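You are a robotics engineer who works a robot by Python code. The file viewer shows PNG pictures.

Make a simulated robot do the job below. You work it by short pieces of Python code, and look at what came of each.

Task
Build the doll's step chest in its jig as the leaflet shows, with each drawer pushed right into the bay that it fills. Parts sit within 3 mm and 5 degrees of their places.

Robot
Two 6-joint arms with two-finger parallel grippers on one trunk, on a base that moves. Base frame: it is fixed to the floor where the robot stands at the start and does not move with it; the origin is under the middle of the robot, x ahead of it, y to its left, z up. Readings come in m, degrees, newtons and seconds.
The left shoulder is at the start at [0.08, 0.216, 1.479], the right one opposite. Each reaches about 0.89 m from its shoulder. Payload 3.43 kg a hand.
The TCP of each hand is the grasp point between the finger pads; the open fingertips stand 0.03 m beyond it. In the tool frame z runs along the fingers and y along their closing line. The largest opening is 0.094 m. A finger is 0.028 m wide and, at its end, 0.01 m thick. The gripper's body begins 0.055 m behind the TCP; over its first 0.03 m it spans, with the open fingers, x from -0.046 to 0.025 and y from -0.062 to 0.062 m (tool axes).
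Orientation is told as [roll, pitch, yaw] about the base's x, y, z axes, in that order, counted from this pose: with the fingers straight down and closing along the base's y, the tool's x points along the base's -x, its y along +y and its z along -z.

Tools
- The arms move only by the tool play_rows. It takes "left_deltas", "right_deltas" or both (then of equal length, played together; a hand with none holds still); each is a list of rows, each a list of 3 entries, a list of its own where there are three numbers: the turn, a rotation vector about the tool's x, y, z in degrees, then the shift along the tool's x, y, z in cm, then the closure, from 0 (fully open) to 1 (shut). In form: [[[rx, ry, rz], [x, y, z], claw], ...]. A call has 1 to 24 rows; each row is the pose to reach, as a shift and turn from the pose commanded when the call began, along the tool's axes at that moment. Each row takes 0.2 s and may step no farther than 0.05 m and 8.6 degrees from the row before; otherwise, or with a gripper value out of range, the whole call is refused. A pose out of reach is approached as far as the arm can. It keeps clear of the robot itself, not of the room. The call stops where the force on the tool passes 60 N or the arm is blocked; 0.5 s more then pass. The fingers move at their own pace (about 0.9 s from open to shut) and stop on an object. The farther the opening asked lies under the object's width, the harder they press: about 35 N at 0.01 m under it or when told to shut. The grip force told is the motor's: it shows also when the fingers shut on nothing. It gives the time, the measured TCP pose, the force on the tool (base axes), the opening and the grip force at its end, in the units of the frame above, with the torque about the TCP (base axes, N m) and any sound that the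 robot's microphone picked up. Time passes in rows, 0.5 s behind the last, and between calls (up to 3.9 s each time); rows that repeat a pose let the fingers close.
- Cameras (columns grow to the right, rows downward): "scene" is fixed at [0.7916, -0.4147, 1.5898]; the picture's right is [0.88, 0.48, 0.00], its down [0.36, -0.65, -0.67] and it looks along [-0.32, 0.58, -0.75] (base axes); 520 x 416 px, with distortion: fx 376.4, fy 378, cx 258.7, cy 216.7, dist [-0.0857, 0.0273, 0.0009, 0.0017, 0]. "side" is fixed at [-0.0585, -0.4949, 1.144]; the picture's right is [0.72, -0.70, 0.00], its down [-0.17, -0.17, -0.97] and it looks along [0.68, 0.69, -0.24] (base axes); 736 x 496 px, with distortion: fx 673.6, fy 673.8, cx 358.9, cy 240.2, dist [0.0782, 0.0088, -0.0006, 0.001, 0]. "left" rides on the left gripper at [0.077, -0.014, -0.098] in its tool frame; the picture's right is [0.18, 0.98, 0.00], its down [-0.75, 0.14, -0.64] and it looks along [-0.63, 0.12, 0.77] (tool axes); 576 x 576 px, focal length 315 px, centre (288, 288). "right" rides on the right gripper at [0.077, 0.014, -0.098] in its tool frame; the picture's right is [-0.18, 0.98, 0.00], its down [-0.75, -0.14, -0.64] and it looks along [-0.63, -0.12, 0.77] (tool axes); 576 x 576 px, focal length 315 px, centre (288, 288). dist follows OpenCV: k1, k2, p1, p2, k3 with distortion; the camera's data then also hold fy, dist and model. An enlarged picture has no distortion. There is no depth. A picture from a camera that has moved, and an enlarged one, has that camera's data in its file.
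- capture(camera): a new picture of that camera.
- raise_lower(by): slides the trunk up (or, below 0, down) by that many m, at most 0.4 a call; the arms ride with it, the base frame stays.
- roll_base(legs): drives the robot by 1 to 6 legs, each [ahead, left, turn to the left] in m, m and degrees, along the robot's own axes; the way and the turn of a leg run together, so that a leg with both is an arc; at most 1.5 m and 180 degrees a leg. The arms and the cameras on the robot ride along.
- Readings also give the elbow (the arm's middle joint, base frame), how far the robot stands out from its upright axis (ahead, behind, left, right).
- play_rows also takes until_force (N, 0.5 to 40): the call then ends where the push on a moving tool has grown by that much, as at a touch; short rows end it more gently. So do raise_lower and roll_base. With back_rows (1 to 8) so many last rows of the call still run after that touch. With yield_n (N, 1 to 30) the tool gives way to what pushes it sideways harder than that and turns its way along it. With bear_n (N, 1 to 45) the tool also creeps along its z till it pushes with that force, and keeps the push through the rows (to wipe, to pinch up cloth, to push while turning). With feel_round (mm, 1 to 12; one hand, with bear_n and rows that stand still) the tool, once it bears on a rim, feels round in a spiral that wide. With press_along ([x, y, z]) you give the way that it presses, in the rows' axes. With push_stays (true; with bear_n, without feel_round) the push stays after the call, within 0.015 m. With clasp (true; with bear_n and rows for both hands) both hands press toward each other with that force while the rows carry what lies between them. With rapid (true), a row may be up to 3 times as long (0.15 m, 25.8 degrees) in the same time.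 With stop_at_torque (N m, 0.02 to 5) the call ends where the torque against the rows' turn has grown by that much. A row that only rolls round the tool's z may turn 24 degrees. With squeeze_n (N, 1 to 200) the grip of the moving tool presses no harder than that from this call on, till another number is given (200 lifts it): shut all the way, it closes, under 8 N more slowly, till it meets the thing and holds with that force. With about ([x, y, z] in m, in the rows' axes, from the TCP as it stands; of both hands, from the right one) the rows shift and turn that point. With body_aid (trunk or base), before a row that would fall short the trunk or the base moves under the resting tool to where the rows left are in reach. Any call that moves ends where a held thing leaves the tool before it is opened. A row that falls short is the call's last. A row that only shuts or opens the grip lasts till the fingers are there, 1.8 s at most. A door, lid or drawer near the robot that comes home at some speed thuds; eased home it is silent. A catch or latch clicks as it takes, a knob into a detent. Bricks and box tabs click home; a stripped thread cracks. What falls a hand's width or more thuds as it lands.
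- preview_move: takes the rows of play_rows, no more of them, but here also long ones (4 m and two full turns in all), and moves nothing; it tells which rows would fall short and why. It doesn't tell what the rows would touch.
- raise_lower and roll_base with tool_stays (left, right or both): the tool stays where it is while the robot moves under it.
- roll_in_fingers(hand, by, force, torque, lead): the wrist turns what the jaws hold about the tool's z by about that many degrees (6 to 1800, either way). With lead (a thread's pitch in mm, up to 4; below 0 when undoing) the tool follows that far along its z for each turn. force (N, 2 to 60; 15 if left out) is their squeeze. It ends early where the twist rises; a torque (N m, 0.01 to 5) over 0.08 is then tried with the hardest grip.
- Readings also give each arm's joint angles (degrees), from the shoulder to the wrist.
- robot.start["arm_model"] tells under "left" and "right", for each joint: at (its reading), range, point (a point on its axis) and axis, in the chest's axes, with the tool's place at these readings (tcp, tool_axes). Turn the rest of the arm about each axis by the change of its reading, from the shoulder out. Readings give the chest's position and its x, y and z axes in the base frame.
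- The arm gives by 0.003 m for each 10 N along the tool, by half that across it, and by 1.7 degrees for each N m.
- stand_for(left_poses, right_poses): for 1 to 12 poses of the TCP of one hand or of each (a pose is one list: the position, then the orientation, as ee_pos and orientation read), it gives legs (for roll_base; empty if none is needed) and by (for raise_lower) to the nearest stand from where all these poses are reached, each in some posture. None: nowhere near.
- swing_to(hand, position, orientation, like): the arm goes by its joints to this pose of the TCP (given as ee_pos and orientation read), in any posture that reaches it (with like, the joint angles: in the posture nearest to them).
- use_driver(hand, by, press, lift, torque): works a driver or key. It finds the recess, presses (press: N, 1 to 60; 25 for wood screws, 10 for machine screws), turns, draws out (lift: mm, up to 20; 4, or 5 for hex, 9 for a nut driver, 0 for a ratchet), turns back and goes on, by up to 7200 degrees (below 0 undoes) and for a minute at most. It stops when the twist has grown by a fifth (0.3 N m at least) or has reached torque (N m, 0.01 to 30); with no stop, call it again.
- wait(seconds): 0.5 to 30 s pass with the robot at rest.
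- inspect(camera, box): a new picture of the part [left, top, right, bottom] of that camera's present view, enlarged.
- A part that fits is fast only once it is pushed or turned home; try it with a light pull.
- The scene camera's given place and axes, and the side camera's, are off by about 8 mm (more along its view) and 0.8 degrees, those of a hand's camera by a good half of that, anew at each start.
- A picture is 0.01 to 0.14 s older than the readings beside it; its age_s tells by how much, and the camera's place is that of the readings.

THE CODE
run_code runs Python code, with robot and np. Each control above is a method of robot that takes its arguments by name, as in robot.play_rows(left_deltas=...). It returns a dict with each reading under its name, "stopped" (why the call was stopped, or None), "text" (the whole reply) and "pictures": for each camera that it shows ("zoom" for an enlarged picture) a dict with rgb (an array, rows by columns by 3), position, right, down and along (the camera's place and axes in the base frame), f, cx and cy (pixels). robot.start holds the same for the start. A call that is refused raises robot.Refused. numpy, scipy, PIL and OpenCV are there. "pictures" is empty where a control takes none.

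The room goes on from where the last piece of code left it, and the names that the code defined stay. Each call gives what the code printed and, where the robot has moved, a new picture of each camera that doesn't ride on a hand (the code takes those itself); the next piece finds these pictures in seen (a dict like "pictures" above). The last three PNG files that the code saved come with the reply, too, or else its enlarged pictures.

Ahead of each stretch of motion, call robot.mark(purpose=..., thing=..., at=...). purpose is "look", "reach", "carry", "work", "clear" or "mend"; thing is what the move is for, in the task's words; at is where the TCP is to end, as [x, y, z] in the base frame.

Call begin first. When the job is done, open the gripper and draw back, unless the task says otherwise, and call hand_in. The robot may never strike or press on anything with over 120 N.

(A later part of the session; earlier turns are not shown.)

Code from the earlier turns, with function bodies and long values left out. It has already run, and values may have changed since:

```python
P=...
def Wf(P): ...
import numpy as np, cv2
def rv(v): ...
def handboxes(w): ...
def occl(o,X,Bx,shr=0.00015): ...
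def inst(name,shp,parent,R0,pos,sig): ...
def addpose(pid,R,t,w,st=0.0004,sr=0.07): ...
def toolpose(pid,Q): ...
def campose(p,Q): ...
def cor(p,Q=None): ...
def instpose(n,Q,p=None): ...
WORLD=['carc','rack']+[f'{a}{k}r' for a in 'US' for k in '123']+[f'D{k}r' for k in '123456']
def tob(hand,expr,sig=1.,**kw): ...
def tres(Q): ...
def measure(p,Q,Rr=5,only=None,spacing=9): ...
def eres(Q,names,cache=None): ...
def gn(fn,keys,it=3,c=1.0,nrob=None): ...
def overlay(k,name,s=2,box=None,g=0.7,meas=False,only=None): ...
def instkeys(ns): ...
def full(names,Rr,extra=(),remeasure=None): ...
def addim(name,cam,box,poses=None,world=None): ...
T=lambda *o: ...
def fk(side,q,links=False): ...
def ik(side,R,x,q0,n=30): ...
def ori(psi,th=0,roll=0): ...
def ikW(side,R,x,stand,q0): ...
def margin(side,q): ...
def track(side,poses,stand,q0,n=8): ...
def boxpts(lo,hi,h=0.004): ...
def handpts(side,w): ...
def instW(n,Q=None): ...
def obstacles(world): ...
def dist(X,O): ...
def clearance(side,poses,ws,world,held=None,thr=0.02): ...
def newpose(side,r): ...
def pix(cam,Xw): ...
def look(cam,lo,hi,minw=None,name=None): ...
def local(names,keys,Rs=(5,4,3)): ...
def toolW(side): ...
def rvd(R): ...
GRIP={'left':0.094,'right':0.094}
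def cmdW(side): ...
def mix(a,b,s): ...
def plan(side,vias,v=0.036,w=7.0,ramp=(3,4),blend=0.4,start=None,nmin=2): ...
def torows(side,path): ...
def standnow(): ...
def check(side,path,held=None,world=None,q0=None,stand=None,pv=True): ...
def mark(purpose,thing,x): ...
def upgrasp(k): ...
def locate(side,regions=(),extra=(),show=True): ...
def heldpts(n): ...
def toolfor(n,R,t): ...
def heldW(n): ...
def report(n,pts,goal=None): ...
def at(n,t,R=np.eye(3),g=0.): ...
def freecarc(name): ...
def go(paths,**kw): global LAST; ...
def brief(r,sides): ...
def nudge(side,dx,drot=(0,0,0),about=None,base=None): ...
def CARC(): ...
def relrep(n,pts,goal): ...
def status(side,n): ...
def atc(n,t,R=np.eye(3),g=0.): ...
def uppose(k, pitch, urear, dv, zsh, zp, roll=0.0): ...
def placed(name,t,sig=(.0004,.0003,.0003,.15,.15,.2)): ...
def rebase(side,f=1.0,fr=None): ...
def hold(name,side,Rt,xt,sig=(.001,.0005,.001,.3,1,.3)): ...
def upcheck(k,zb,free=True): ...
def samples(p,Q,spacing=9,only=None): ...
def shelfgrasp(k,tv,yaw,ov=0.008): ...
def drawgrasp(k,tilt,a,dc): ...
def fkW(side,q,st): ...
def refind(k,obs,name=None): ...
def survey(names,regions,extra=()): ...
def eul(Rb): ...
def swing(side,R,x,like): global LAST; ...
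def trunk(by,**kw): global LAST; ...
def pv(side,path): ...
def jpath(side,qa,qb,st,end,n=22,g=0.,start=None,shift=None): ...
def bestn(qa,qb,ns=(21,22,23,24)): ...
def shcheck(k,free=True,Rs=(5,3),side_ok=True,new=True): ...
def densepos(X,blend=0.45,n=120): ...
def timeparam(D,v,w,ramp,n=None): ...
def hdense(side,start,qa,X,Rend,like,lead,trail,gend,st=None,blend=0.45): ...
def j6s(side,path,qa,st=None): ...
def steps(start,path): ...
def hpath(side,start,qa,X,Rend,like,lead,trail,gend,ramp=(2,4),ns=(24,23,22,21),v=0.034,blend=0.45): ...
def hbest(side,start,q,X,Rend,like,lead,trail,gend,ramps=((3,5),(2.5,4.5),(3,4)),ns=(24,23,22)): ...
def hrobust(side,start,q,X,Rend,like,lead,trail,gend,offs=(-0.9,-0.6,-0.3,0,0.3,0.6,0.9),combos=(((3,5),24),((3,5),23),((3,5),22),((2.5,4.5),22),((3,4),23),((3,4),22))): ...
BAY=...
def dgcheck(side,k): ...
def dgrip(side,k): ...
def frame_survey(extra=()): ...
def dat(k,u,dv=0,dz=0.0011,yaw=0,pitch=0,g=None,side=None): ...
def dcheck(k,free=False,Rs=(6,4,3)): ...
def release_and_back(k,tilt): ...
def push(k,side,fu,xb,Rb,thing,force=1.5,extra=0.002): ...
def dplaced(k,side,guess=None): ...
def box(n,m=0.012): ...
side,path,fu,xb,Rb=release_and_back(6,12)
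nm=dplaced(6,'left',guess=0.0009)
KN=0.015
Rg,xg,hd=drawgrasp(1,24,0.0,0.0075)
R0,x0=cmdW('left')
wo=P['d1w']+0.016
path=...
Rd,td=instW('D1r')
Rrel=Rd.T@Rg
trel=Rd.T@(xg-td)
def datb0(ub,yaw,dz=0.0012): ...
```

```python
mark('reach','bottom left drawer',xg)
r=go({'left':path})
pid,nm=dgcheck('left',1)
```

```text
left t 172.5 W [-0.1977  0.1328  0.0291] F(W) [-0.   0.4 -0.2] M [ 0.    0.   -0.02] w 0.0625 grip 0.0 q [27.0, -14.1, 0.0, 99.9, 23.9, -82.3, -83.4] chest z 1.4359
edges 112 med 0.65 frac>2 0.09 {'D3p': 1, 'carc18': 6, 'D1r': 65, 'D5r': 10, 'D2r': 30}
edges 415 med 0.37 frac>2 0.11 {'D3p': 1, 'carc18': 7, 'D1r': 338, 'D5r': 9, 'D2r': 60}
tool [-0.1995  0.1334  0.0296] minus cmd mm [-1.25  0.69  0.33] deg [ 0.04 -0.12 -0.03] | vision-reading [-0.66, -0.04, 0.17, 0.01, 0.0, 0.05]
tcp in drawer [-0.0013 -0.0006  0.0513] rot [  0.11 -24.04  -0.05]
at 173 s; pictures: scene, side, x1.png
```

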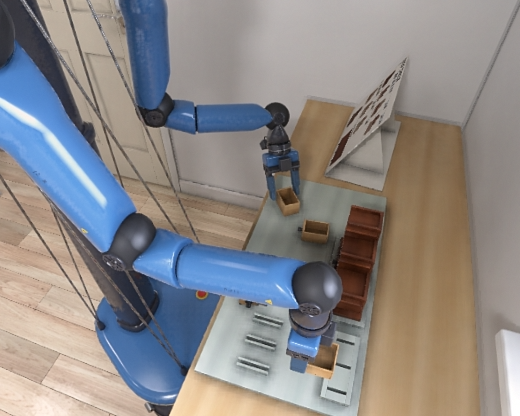

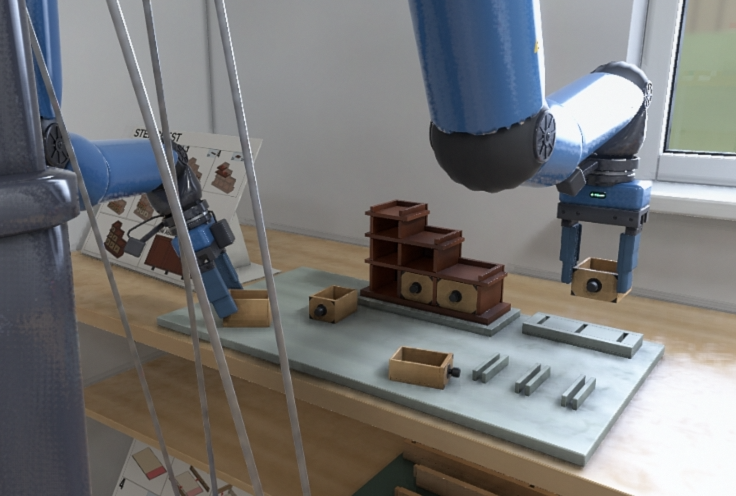

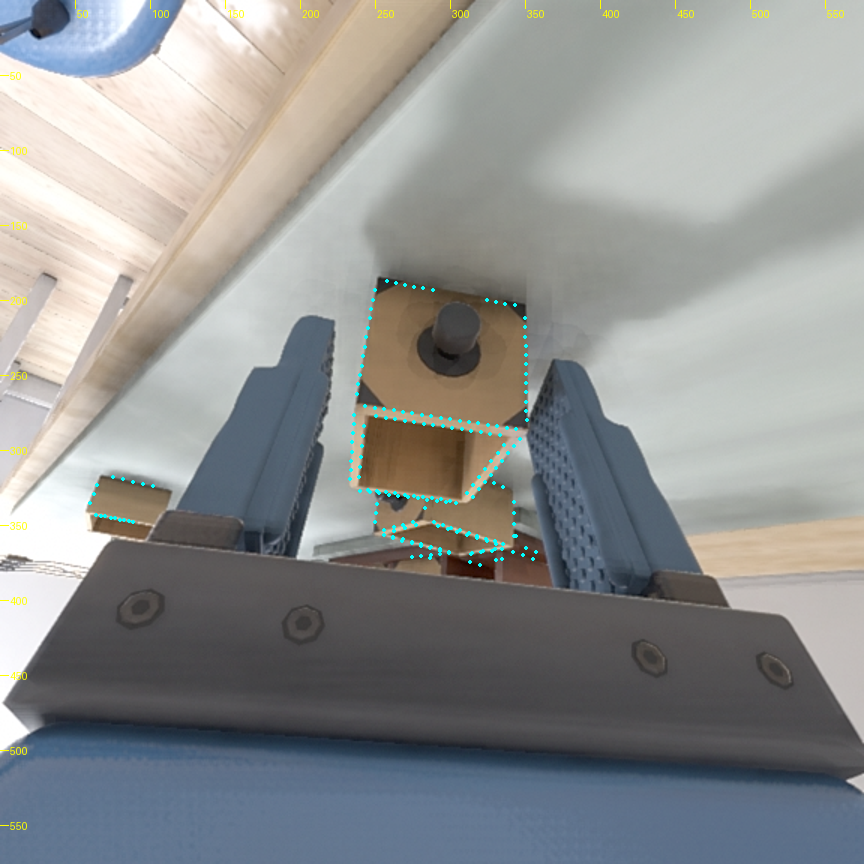

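```python
nn=frame_survey()
nn2=survey(['D2r'],[('side',*box('D2r')),('scene',*box('D2r'))])
R,t=instW('D2r');print('D2 right side corners',[(t+R@np.array([a,-P['d2w']/2,0])).round(4) for a in(0,P['dL'])])
overlay(nn2[1],'x1.png',1.5)
r=dgrip('left',1)
def datb(k,ub,yaw,dz=0.0012,dv=0,pitch=0):
    d=max(ub,0);return dat(k,ub-P['dL']*np.cos(np.radians(yaw)),dv=dv-(P['dL']-d/2)*np.sin(np.radians(yaw)),dz=dz,yaw=yaw,pitch=pitch)
Rh,xh,gh=datb(1,-0.009,6.5,dv=-0.0003);print(xh)
R0,x0=cmdW('left');g=GRIP['left']
path=plan('left',[(R0,x0+[0.002,-0.003,0.052],g),(ori(-15,24),np.array([-0.135,0.02,0.098]),g),(Rh,xh+[-0.008,-0.006,0.032],g),(Rh,xh+[-0.003,-0.004,0.004],g),(Rh,xh,g)],v=0.034,w=7.0,ramp=(3,6))
q=check('left',path,held=heldpts('D1h'))
```

```text
edges 2624 med 0.26 frac>2 0.01 {'U2p': 261, 'D6p': 115, 'D3p': 91, 'S1p': 415, 'S2p': 411, 'U1p': 237, 'carc19': 737, 'U3p': 101, 'S3p': 174, 'D2r': 82}
carcass [ 0.39 -0.08  0.03] [ 0.   -0.    0.03]
U1p in carcass: rot [ 0.   -0.03 -0.08] [-0.28 -0.26  0.05] [-0.36 -0.26  0.05]
U2p in carcass: rot [ 0.04  0.05 -0.29] [ 0.11  0.14 -0.14] [ 0.19  0.07 -0.14]
U3p in carcass: rot [ 0.07  0.05 -0.12] [ 0.62  0.03 -0.25] [ 0.67 -0.05 -0.25]
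S1p in carcass: rot [0.03 0.05 0.2 ] [-0.26 -0.27 -0.27] [ 0.51 -0.27 -0.38]
S2p in carcass: rot [ 0.01 -0.04  0.02] [-0.31 -0.39 -0.2 ] [-0.27 -0.39 -0.24]
S3p in carcass: rot [0.08 0.04 0.1 ] [-0.36 -0.32 -0.26] [-0.22 -0.32 -0.37]
D3p in carcass: rot [-0.1   1.61 -0.05] [0.38 0.04 0.41]
D6p in carcass: rot [-0.1   1.24 -0.19] [ 0.02 -0.39  0.57]
edges 524 med 0.36 frac>2 0.06 {'S1p': 35, 'S2p': 36, 'U1p': 36, 'carc19': 104, 'D1r': 59, 'S3p': 26, 'D2r': 228}
D2r [-0.1105  0.0168 -0.0219] moved mm [-0.   0.1 -0.1] deg [0. 0. 0.]
D2 right side corners [array([-0.1081, -0.0064, -0.0219]), array([-0.0396,  0.0007, -0.0219])]
left t 173.3 W [-0.1974  0.133   0.029 ] F(W) [ 0.2 -0.3  0.7] M [-0.04 -0.   -0.03] w 0.0462 grip 23.2 q [27.0, -14.1, 0.0, 99.9, 23.9, -82.3, -83.4] chest z 1.4359
[-0.0783 -0.0326  0.0525]
rows 15 q_end [-21.  -2.   0.  92. -12. -69.  30.] margin 26.9 err 0.0000 maxdq 13
clear {('held', 'carc19'): (1.7, 14), ('held', 'D2r'): (5.2, 14), ('fing', 'D2r'): (5.7, 14), ('held', 'U1p'): (6.1, 14), ('held', 'S1p'): (6.4, 14), ('held', 'mat'): (8.0, 0), ('held', 'D3p'): (9.6, 13)}
preview: every row is in reach
at 173 s; pictures: scene, side, x1.png
```

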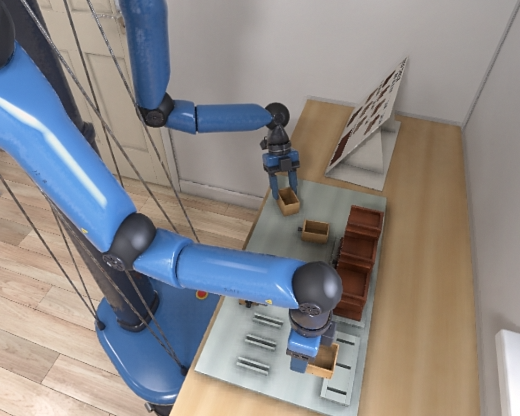

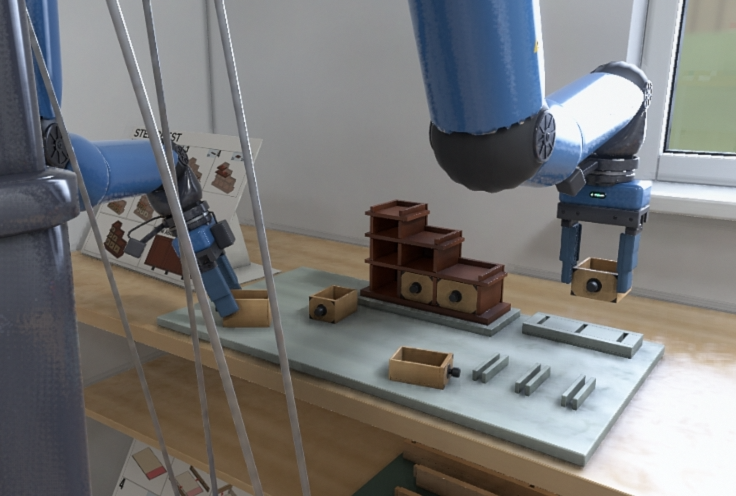

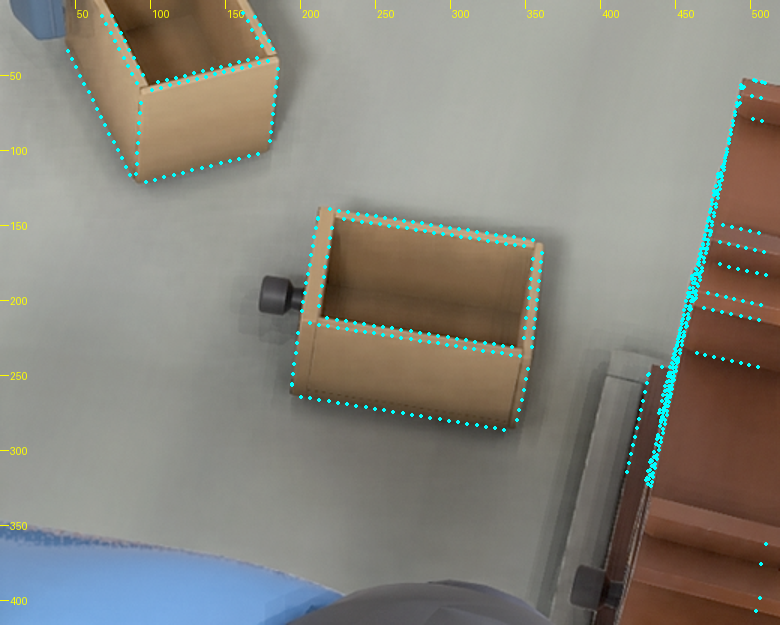

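```python
Rh,xh,gh=datb(1,-0.011,6.5,dv=-0.0005,dz=0.0016);print(xh)
path=plan('left',[(R0,x0+[0.002,-0.003,0.052],g),(ori(-15,24),np.array([-0.135,0.02,0.098]),g),(Rh,xh+[-0.008,-0.006,0.032],g),(Rh,xh+[-0.003,-0.004,0.004],g),(Rh,xh,g)],v=0.032,w=7.0,ramp=(3,6))
q=check('left',path,held=heldpts('D1h'),pv=False)
mark('carry','bottom left drawer',dat(1,-0.0325)[1])
r=go({'left':path})
nm=dcheck(1);overlay(nm[0],'x1.png',1.5);overlay(nm[1],'x2.png',1.3);overlay(nm[3],'x3.png',1.5)
```

```text
[-0.0803 -0.0328  0.0529]
rows 15 q_end [-21.  -2.   0.  93. -12. -69.  30.] margin 26.7 err 0.0000 maxdq 13
clear {('held', 'carc19'): (3.6, 14), ('held', 'D2r'): (5.2, 14), ('fing', 'D2r'): (6.1, 14), ('held', 'mat'): (7.6, 0), ('held', 'U1p'): (8.1, 14), ('held', 'S1p'): (8.4, 14), ('held', 'D3p'): (11.1, 14)}
left t 176.5 W [-0.0801 -0.0324  0.0527] F(W) [-0.2  1.1 -0.3] M [ 0.03  0.   -0.02] w 0.0462 grip 23.2 q [-21.2, -2.2, 0.0, 92.8, -11.9, -69.4, 29.8] chest z 1.4359
edges 250 med 0.53 frac>2 0.18 {'U2p': 18, 'D6p': 31, 'D3p': 14, 'S1p': 54, 'D1h': 47, 'carc19': 28, 'U3p': 1, 'D2r': 57}
edges 1583 med 0.44 frac>2 0.08 {'U2p': 59, 'D6p': 63, 'D3p': 79, 'S1p': 286, 'S2p': 84, 'D1h': 377, 'U1p': 121, 'carc19': 180, 'U3p': 3, 'S3p': 66, 'D2r': 265}
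D1h in carcass: rot [0.08 0.59 6.48] [-81.97  -1.15   2.16] [-81.53  -1.19   2.16] [-81.53  -8.94   2.86]
carcass [ 0.39 -0.08  0.03] [ 0.   -0.    0.03]
tool [-0.0813 -0.033   0.0537] minus cmd mm [-0.99 -0.26  0.83] deg [ 0.14 -0.2  -0.13] | in hand [1.06, -0.36, -0.94, -0.04, 0.8, -0.1]
at 177 s; pictures: scene, side, x1.png, x2.png, x3.png
```

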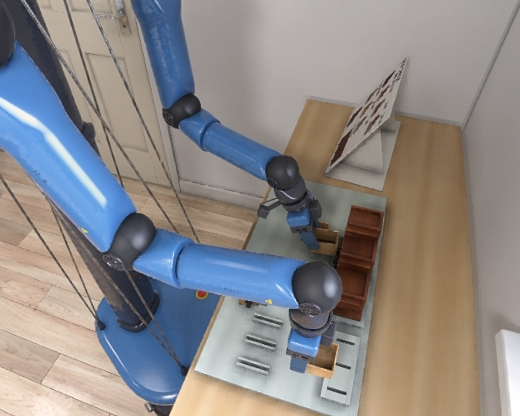

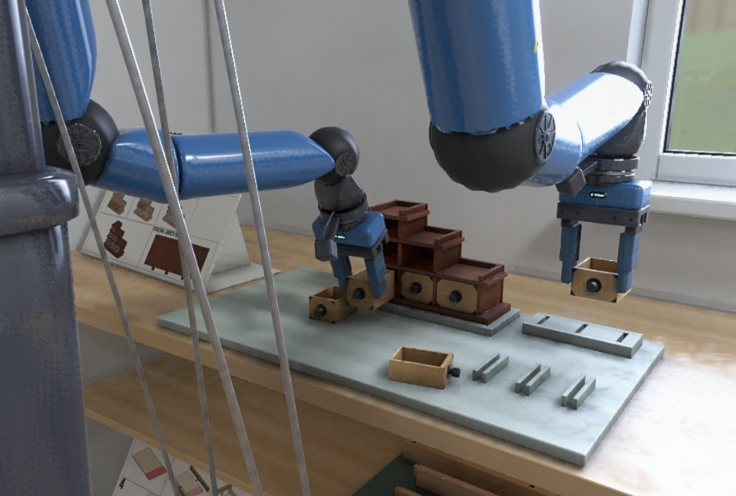

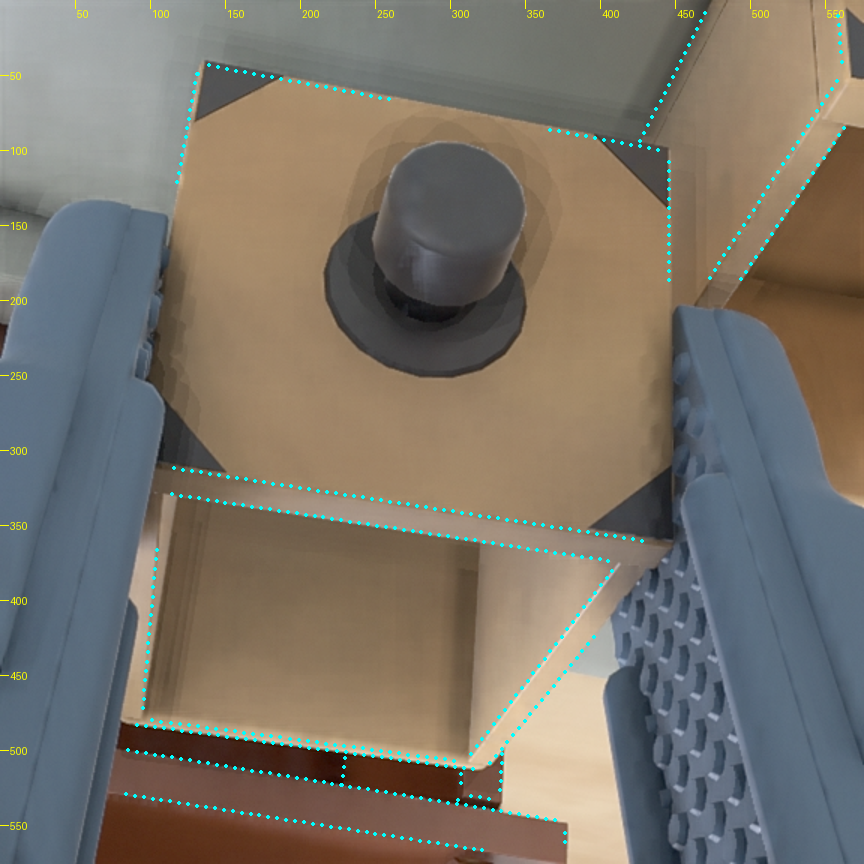

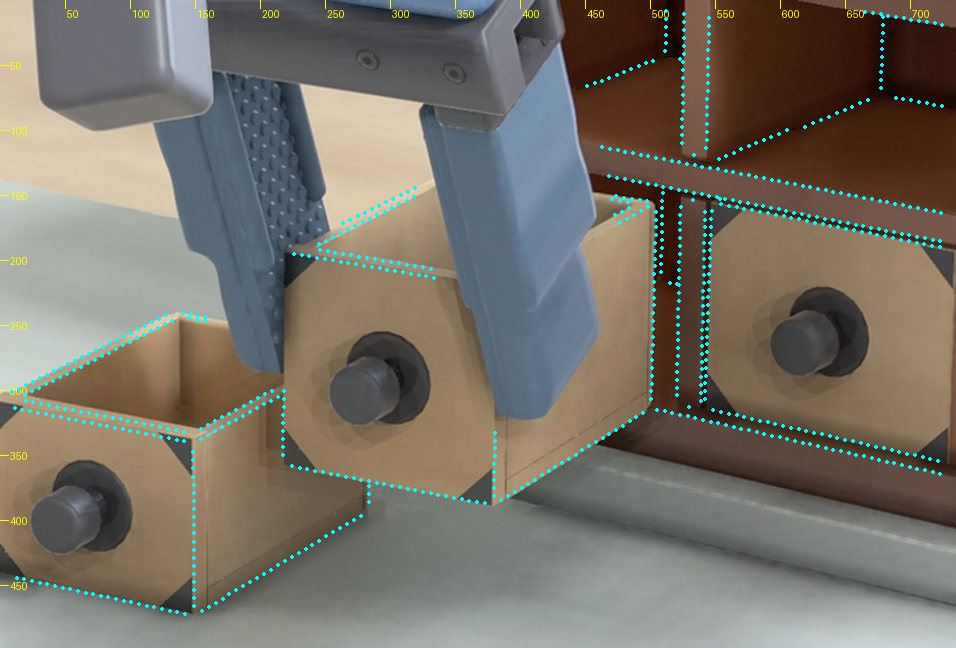

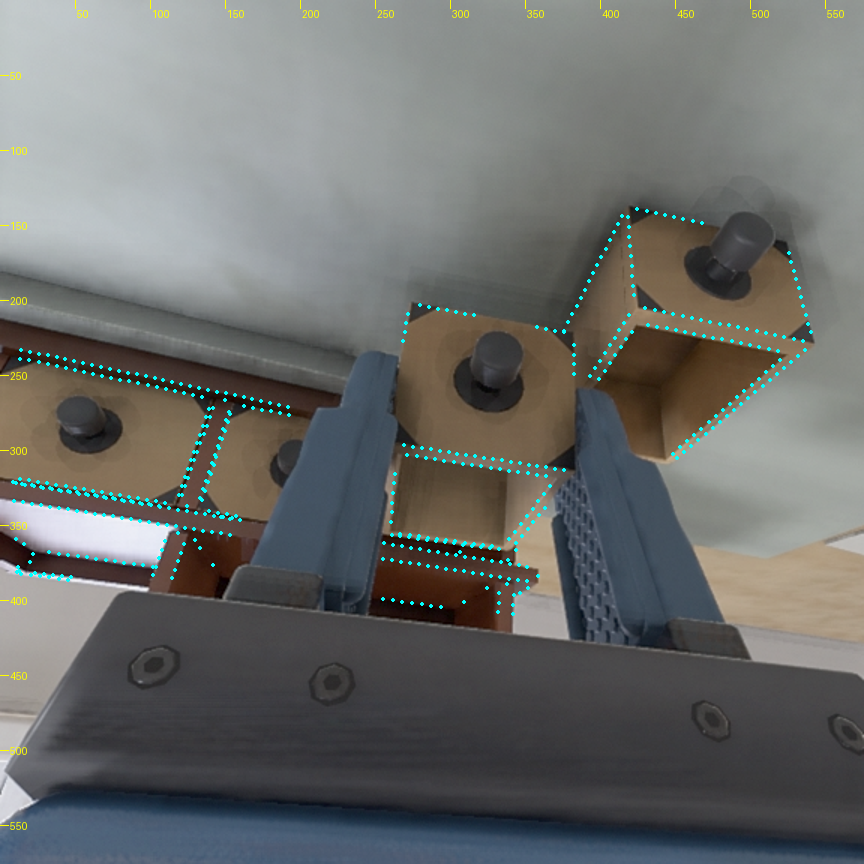

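```python
rebase('left',0.65)
UB=[-0.0105,-0.008,-0.0052,-0.0025,-0.0003,0.0018,0.004,0.0072,0.011,0.015,0.0195,0.024,0.0285,0.033,0.036,0.0378]
YW=np.interp(UB,[-0.011,-0.0025,0.004,0.012,0.02,0.03,0.038],[6.3,4.6,3.7,2.8,1.9,0.9,0.1])
path=[datb(1,u,y,dz=np.interp(u,[-0.011,-0.003,0.004,0.038],[0.0016,0.0011,0.0011,0.0008]),dv=np.interp(u,[-0.011,-0.003],[-0.0005,0.0001]),pitch=np.interp(u,[-0.011,-0.003],[0.3,0.1])) for u,y in zip(UB,YW)]
print(((path[0][1]-cmdW('left')[1])*1000).round(2),rvd(path[0][0]@cmdW('left')[0].T))
print(clearance('left',[p[:2] for p in path],P['d1w'],['D2r'],heldpts('D1h'),0.012))
r=go({'left':path},until_force=2.5)
nm=dcheck(1);overlay(nm[3],'x1.png',1.5);overlay(nm[1],'x2.png',1.3)
```

```text
[ 1.96  1.01 -1.  ] [-0.0175 -0.3743 -0.3214]
{('held', 'D2r'): (2.4, 12), ('fing', 'D2r'): (5.0, 12)}
left t 180.0 W [-0.0313 -0.0247  0.0502] F(W) [0.3 0.  0.3] M [-0.02 -0.01 -0.01] w 0.0462 grip 23.2 q [-16.2, 4.2, 0.0, 85.1, -7.6, -65.7, 18.4] chest z 1.4359
edges 274 med 0.33 frac>2 0.09 {'U2p': 28, 'D6p': 25, 'D3p': 19, 'S1p': 44, 'D1h': 35, 'carc19': 27, 'D2r': 96}
edges 1765 med 0.37 frac>2 0.06 {'U2p': 137, 'D6p': 74, 'D3p': 103, 'S1p': 297, 'S2p': 126, 'D1h': 261, 'U1p': 110, 'carc19': 219, 'S3p': 81, 'D2r': 357}
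D1h in carcass: rot [0.02 0.67 0.46] [-32.19   0.22  -0.29] [-31.68   0.21  -0.3 ] [-32.18  -0.33   0.52]
carcass [ 0.39 -0.08  0.03] [ 0.   -0.    0.03]
tool [-0.032  -0.0244  0.0514] minus cmd mm [-0.78 -0.43 -0.29] deg [0.03 0.03 0.4 ] | in hand [1.35, -0.28, -1.08, -0.01, 1.34, -0.04]
at 180 s; pictures: scene, side, x1.png, x2.png
```

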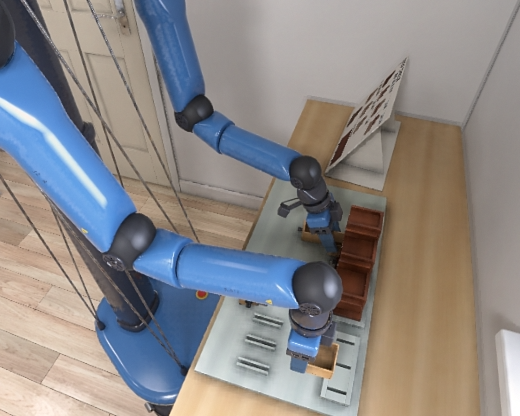

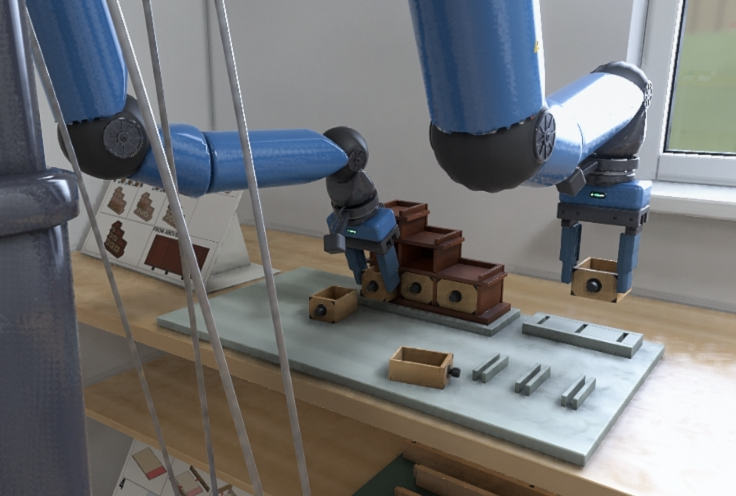

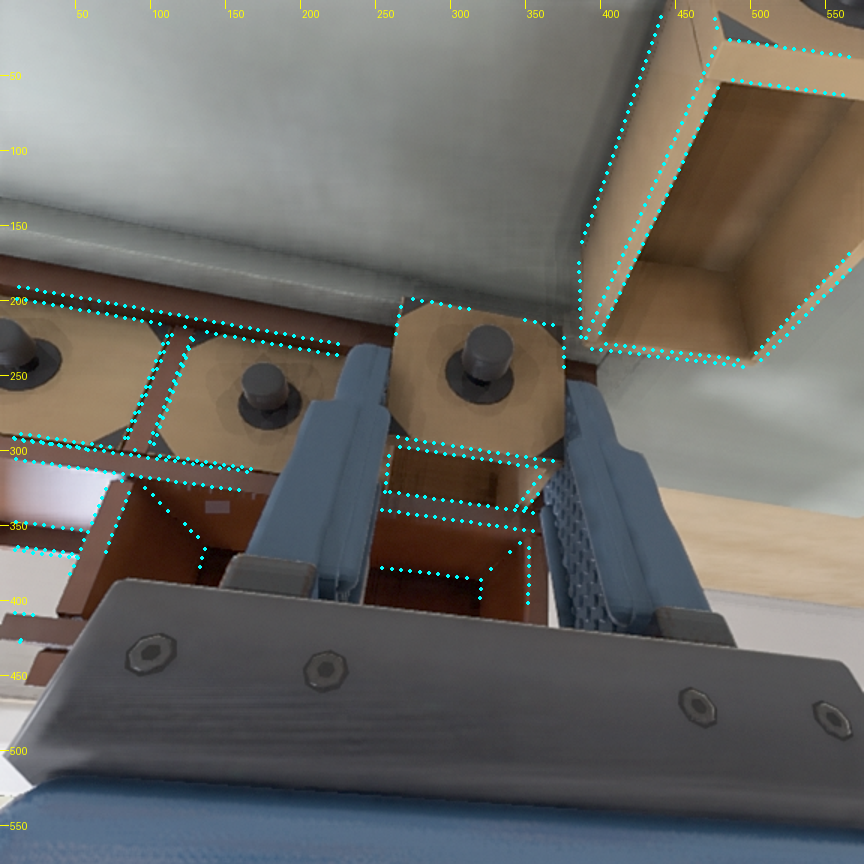

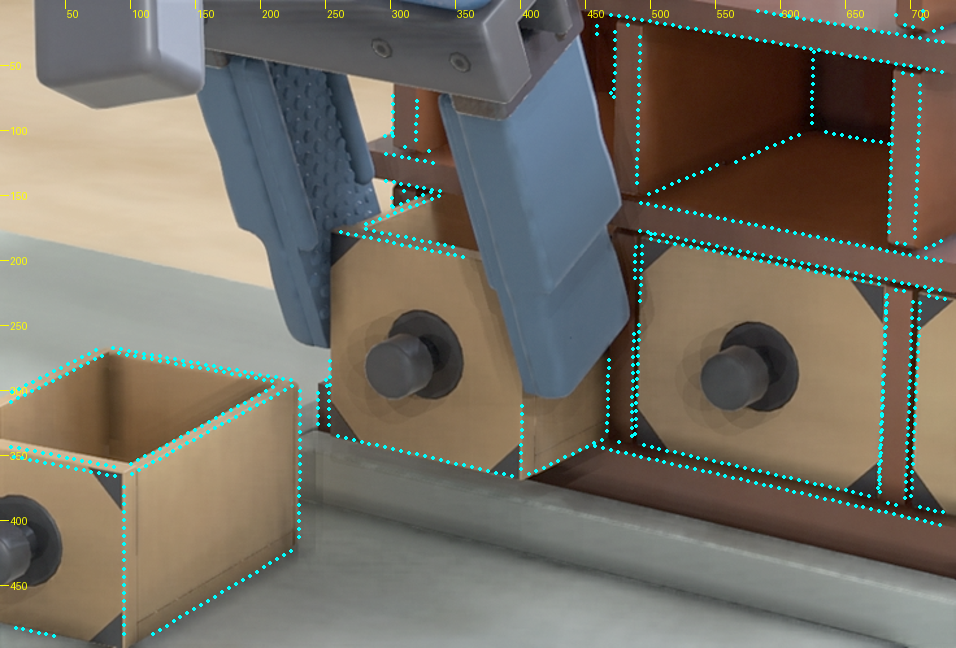

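```python
mark('clear','bottom left drawer',(-0.078,BAY[1][0],0.052))
side,path,fu,xb,Rb=release_and_back(1,24)
R0,x0=cmdW('left');wo=GRIP['left'];clear_u=P['D1p.x']-fu-0.003
xt=np.array([xb[0]-0.002,xb[1],x0[2]+0.001])
path=plan('left',[(Rb,xt,wo)],v=0.016,ramp=(2,3));path=[(R_,x_,wo if x_[0]>clear_u else 0.) for R_,x_,_ in path];path.append(path[-1])
print([(p[1].round(4).tolist(),round(p[2],3)) for p in path],xb)
print(clearance('left',[p[:2] for p in path],wo,WORLD,None,0.012))
r=go({side:path})
nm=dplaced(1,'left');overlay(nm[1],'x2.png',1.3)
print(clearance('left',[(Rb,xb),(Rb,xb+[0.02,0,0]),(Rb,np.array([0.0013-KN-fu,xb[1],xb[2]]))],0.004,[w for w in WORLD if w!='D1p'],None,0.015))
```

```text
left t 180.7 W [-0.0311 -0.0246  0.0497] F(W) [0.3 0.7 0.6] M [0.01 0.01 0.05] w 0.0582 grip 0.0 q [-16.1, 4.1, 0.0, 85.0, -7.4, -65.5, 17.7] chest z 1.4359
[([-0.037, -0.024, 0.0518], 0.059), ([-0.051, -0.024, 0.0521], 0.059), ([-0.0656, -0.0241, 0.0524], 0.0), ([-0.0754, -0.0241, 0.0526], 0.0), ([-0.0782, -0.0242, 0.0527], 0.0), ([-0.0782, -0.0242, 0.0527], 0.0)] [-0.0762 -0.0242  0.0414]
{('fing', 'D2r'): (5.3, 1), ('fing', 'D1p'): (5.8, 0), ('fing', 'U1p'): (11.4, 0), ('fing', 'carc19'): (11.7, 0)}
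left t 182.3 W [-0.0765 -0.0244  0.0516] F(W) [ 0.   0.2 -0.6] M [0.03 0.03 0.03] w 0.0001 grip 25.3 q [-18.1, -2.8, 0.0, 93.3, -7.6, -67.7, 19.6] chest z 1.4359
edges 251 med 0.89 frac>2 0.27 {'D1p': 9, 'U2p': 18, 'D6p': 33, 'D3p': 28, 'S1p': 47, 'U1p': 11, 'carc19': 23, 'U3p': 5, 'D2r': 77}
edges 1331 med 0.41 frac>2 0.09 {'D1p': 120, 'U2p': 96, 'D6p': 88, 'D3p': 172, 'S1p': 261, 'S2p': 30, 'U1p': 126, 'carc19': 120, 'U3p': 7, 'D2r': 311}
D1p in carcass: rot [ 0.02  0.32 -0.1 ] [-31.28  -0.23   0.03] [-31.04  -0.25   0.03]
tool [-0.0785 -0.0244  0.0523] minus cmd [-0.35 -0.25 -0.36]
{('fing', 'D2r'): (8.1, 0)}
at 182 s; pictures: scene, side, x2.png
```

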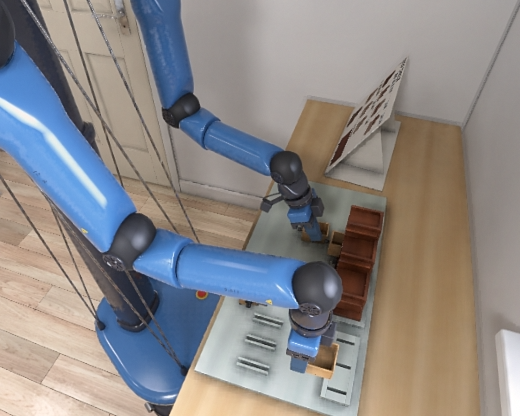

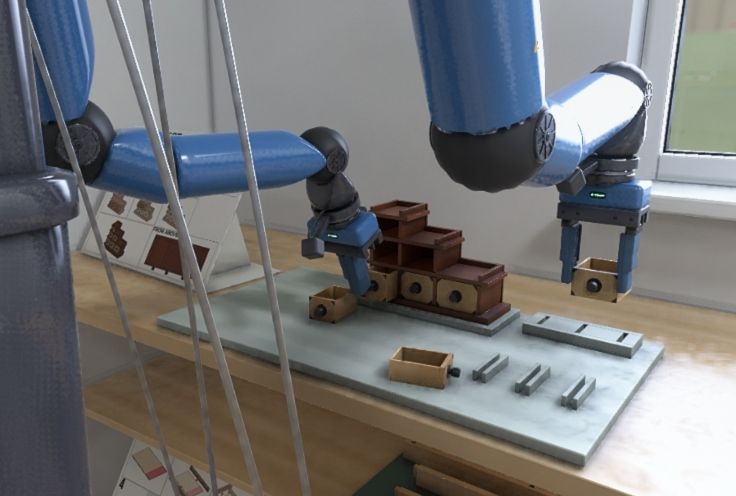

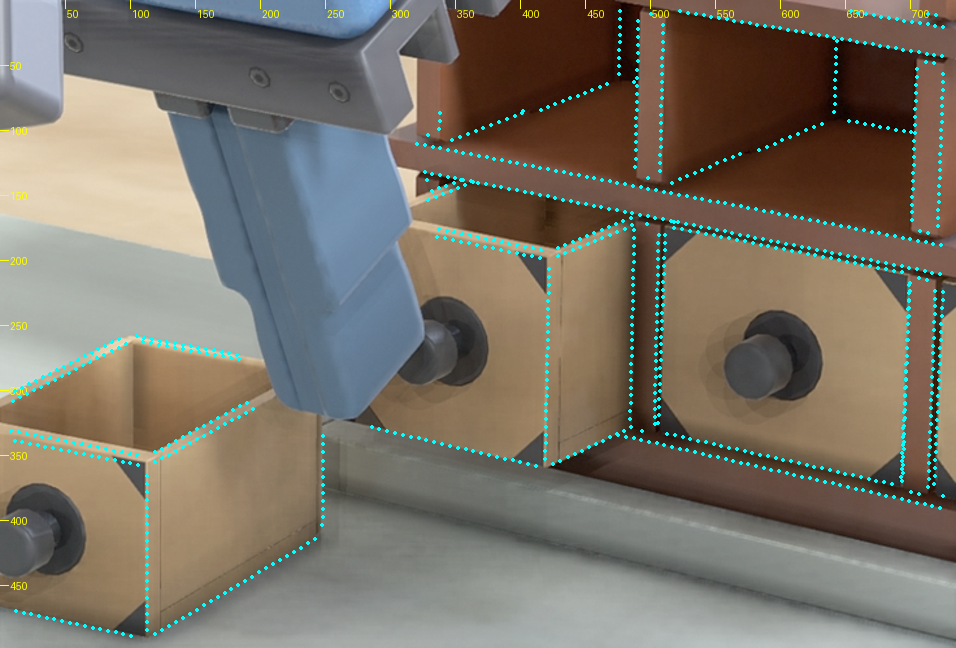

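```python
def push(k,side,fu,xb,Rb,thing,force=1.5,extra=0.0025,pre=()):
    Rc,tc=instW(CARC());uf=tc[0]+P['ub']-P['dL']-KN-fu;us=[];u=xb[0]
    for s_ in [0.002,0.003,0.004]+[0.0048]*20:
        if u+s_>uf-0.005: break
        u+=s_;us.append(u)
    us+=list(np.linspace(u,uf-0.0018,3)[1:])+list(np.arange(uf-0.0007,uf+extra+1e-6,0.0008))
    mark('work',thing,(uf,xb[1],xb[2]));print('expected stop u',round(uf,4))
    return go({side:[(Rb,np.array(x,float),0.) for x in pre]+[(Rb,np.array([u,xb[1],xb[2]]),0.) for u in us]},until_force=force)
xb2=xb+[0,0,0.0005]
r=push(1,side,fu,xb2,Rb,'bottom left drawer',pre=[(-0.0780,xb[1],0.0500),(-0.0774,xb[1],0.0458),(-0.0762,xb[1],0.0428)])
nm=dplaced(1,'left',guess=0.0009)
overlay(nm[0],'x1.png',1.5);overlay(nm[1],'x2.png',1.3)
```

```text
expected stop u -0.0382
left t 186.0 W [-0.0369 -0.0249  0.0401] F(W) [-0.2 -0.8  0. ] M [-0.02  0.03  0.02] w 0.0001 grip 25.2 q [-16.2, 3.6, 0.0, 84.2, -7.0, -64.8, 17.9] chest z 1.4359
NOTE ["stopped in row 16 (left hand): the force on the tool changed by as much as was asked; the commanded pose now lies on the row's line, as far along as the tool got"]
edges 268 med 0.52 frac>2 0.17 {'D1p': 8, 'U2p': 18, 'D6p': 23, 'D3p': 38, 'S1p': 44, 'U1p': 19, 'carc19': 31, 'D2r': 87}
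edges 1366 med 0.36 frac>2 0.09 {'D1p': 87, 'U2p': 122, 'D6p': 80, 'D3p': 182, 'S1p': 222, 'S2p': 47, 'U1p': 184, 'carc19': 153, 'D2r': 289}
D1p in carcass: rot [-0.01  0.62 -0.08] [0.6  0.15 0.26] [1.07 0.16 0.25]
tool [-0.0388 -0.0246  0.0416] minus cmd [-1.94 -0.4  -0.36]
at 186 s; pictures: scene, side, x1.png, x2.png
```

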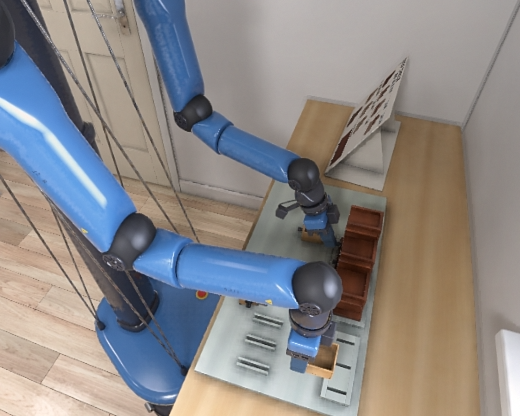

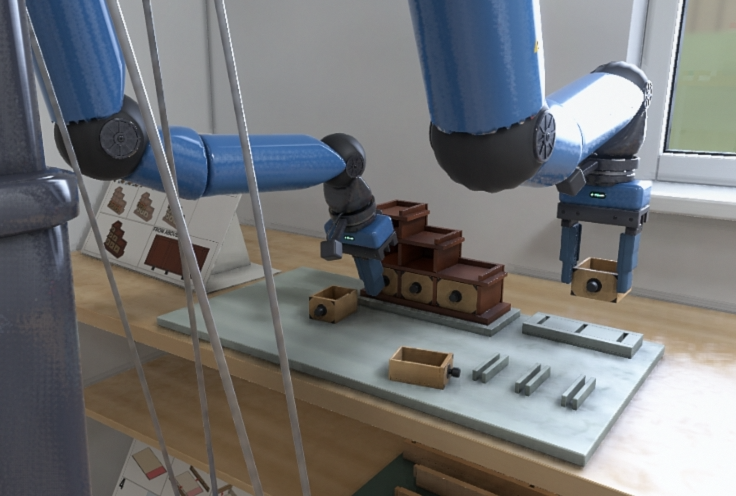

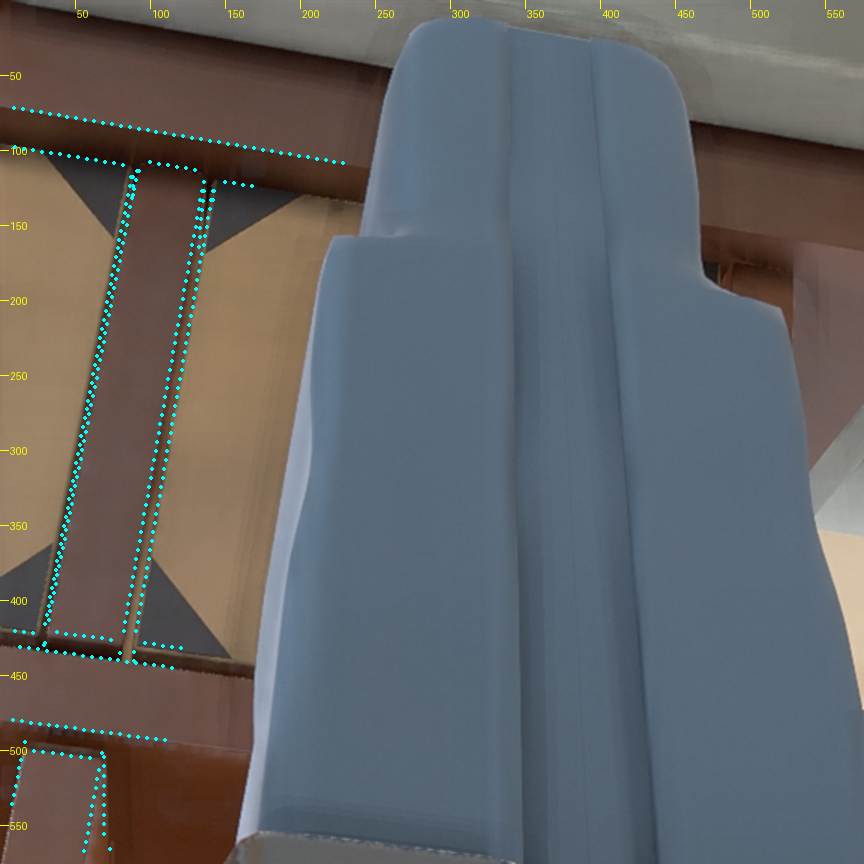

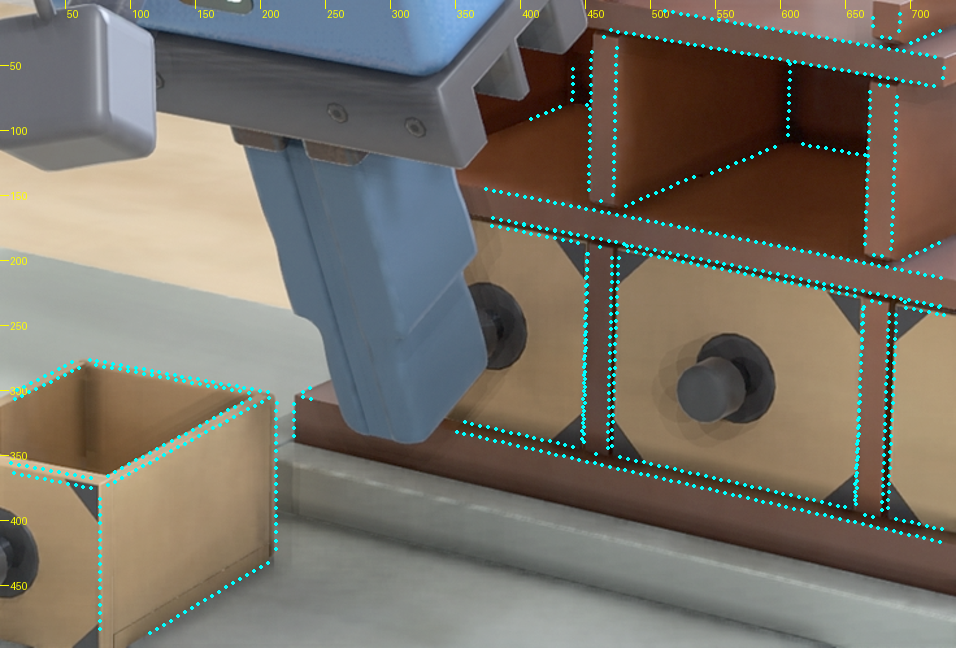

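```python
Rg,xg,hd=drawgrasp(2,12,0.003,0.008);print(xg,hd)
R0,x0=cmdW('left');wo=P['d2w']+0.016
path=plan('left',[(R0,x0+[-0.018,0,0.012],0.),(ori(2,19),np.array([-0.085,-0.008,0.085]),wo),(Rg,xg-Rg[:,2]*0.052,wo),(Rg,xg,wo)],v=0.022,w=8.0,ramp=(2,4))
print([(p[1].round(3).tolist(),round(p[2],3)) for p in path])
q=check('left',path)
Rd,td=instW('D2r');Rrel=Rd.T@Rg;trel=Rd.T@(xg-td)
for u in (-0.031,-0.028):
    print(u,clearance('left',[(Rrel,np.array([u,BAY[2][0],BAY[2][1]+0.001])+trel)],P['d2w']+0.012,[w for w in WORLD if w!='D2r'],None,0.015))
```

```text
[-0.1075  0.0171  0.0215] 5.968458085887437
[([-0.043, -0.024, 0.046], np.float64(0.0)), ([-0.058, -0.022, 0.057], np.float64(0.007)), ([-0.071, -0.015, 0.071], np.float64(0.034)), ([-0.086, -0.007, 0.081], np.float64(0.057)), ([-0.102, 0.004, 0.079], np.float64(0.063)), ([-0.114, 0.014, 0.068], np.float64(0.063)), ([-0.113, 0.017, 0.049], np.float64(0.063)), ([-0.11, 0.017, 0.033], np.float64(0.063)), ([-0.108, 0.017, 0.024], np.float64(0.063)), ([-0.108, 0.017, 0.021], np.float64(0.063))]
rows 10 q_end [-12.  -2.   0.  89.  -4. -76.  18.] margin 31.3 err 0.0000 maxdq 5
clear {('fing', 'D1p'): (1.1, 0), ('fing', 'D2r'): (8.0, 9), ('fing', 'mat'): (10.8, 9)}
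preview: every row is in reach
-0.031 {('fing', 'U1p'): (7.7, 0), ('fing', 'carc19'): (8.0, 0), ('fing', 'S2p'): (11.6, 0)}
-0.028 {('fing', 'U1p'): (4.7, 0), ('fing', 'carc19'): (5.0, 0), ('fing', 'S2p'): (8.6, 0), ('fing', 'S3p'): (14.6, 0)}
at 186 s; pictures: scene, side
```

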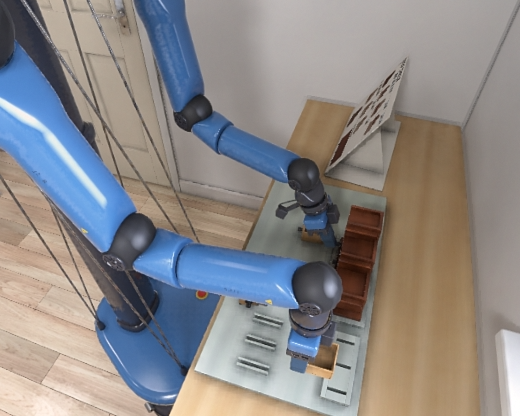

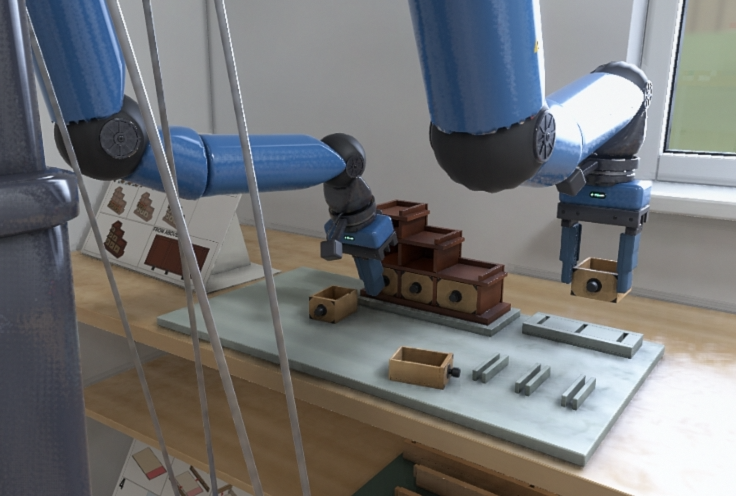

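```python
Rg,xg,hd=drawgrasp(2,12,0.0015,0.008)
path=plan('left',[(R0,x0+[-0.018,0,0.012],0.),(ori(2,19),np.array([-0.085,-0.008,0.085]),wo),(Rg,xg-Rg[:,2]*0.052,wo),(Rg,xg,wo)],v=0.018,w=8.0,ramp=(2,4))
path=[(R_,x_,0. if i<2 else wo) for i,(R_,x_,_) in enumerate(path)]
print([(p[1].round(3).tolist(),round(p[2],3)) for p in path])
q=check('left',path,pv=False)
mark('reach','middle left drawer',xg)
r=go({'left':path})
pid,nm=dgcheck('left',2)
```

```text
[([-0.042, -0.024, 0.045], 0.0), ([-0.054, -0.024, 0.054], 0.0), ([-0.065, -0.019, 0.064], 0.063), ([-0.076, -0.013, 0.075], 0.063), ([-0.088, -0.006, 0.081], 0.063), ([-0.101, 0.003, 0.079], 0.063), ([-0.113, 0.011, 0.073], 0.063), ([-0.117, 0.016, 0.059], 0.063), ([-0.114, 0.016, 0.043], 0.063), ([-0.111, 0.017, 0.031], 0.063), ([-0.109, 0.017, 0.023], 0.063), ([-0.109, 0.017, 0.021], 0.063)]
rows 12 q_end [-12.  -2.   0.  90.  -4. -76.  18.] margin 31.3 err 0.0000 maxdq 4
clear {('fing', 'D1p'): (-0.2, 0), ('fing', 'D2r'): (8.0, 10), ('fing', 'mat'): (10.8, 11)}
left t 188.9 W [-0.1104  0.0168  0.0207] F(W) [-1.6 -0.2 -0.4] M [-0.03 -0.    0.02] w 0.0626 grip 0.0 q [-11.8, -2.4, 0.0, 89.7, -3.7, -76.0, 18.4] chest z 1.4359
edges 105 med 0.41 frac>2 0.10 {'D6p': 4, 'U2p': 9, 'D3p': 10, 'carc19': 16, 'D2r': 66}
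edges 476 med 0.38 frac>2 0.08 {'D1p': 48, 'D6p': 3, 'U2p': 9, 'D3p': 9, 'S1p': 19, 'carc19': 100, 'D2r': 288}
tool [-0.1107  0.0163  0.0214] minus cmd mm [-1.72 -0.62 -0.08] deg [0.01 0.12 0.06] | vision-reading [0.06, -0.17, 0.31, -0.01, -0.08, 0.03]
tcp in drawer [-0.0003 -0.0004  0.0433] rot [  0.03 -11.88   0.06]
at 189 s; pictures: scene, side, x1.png
```

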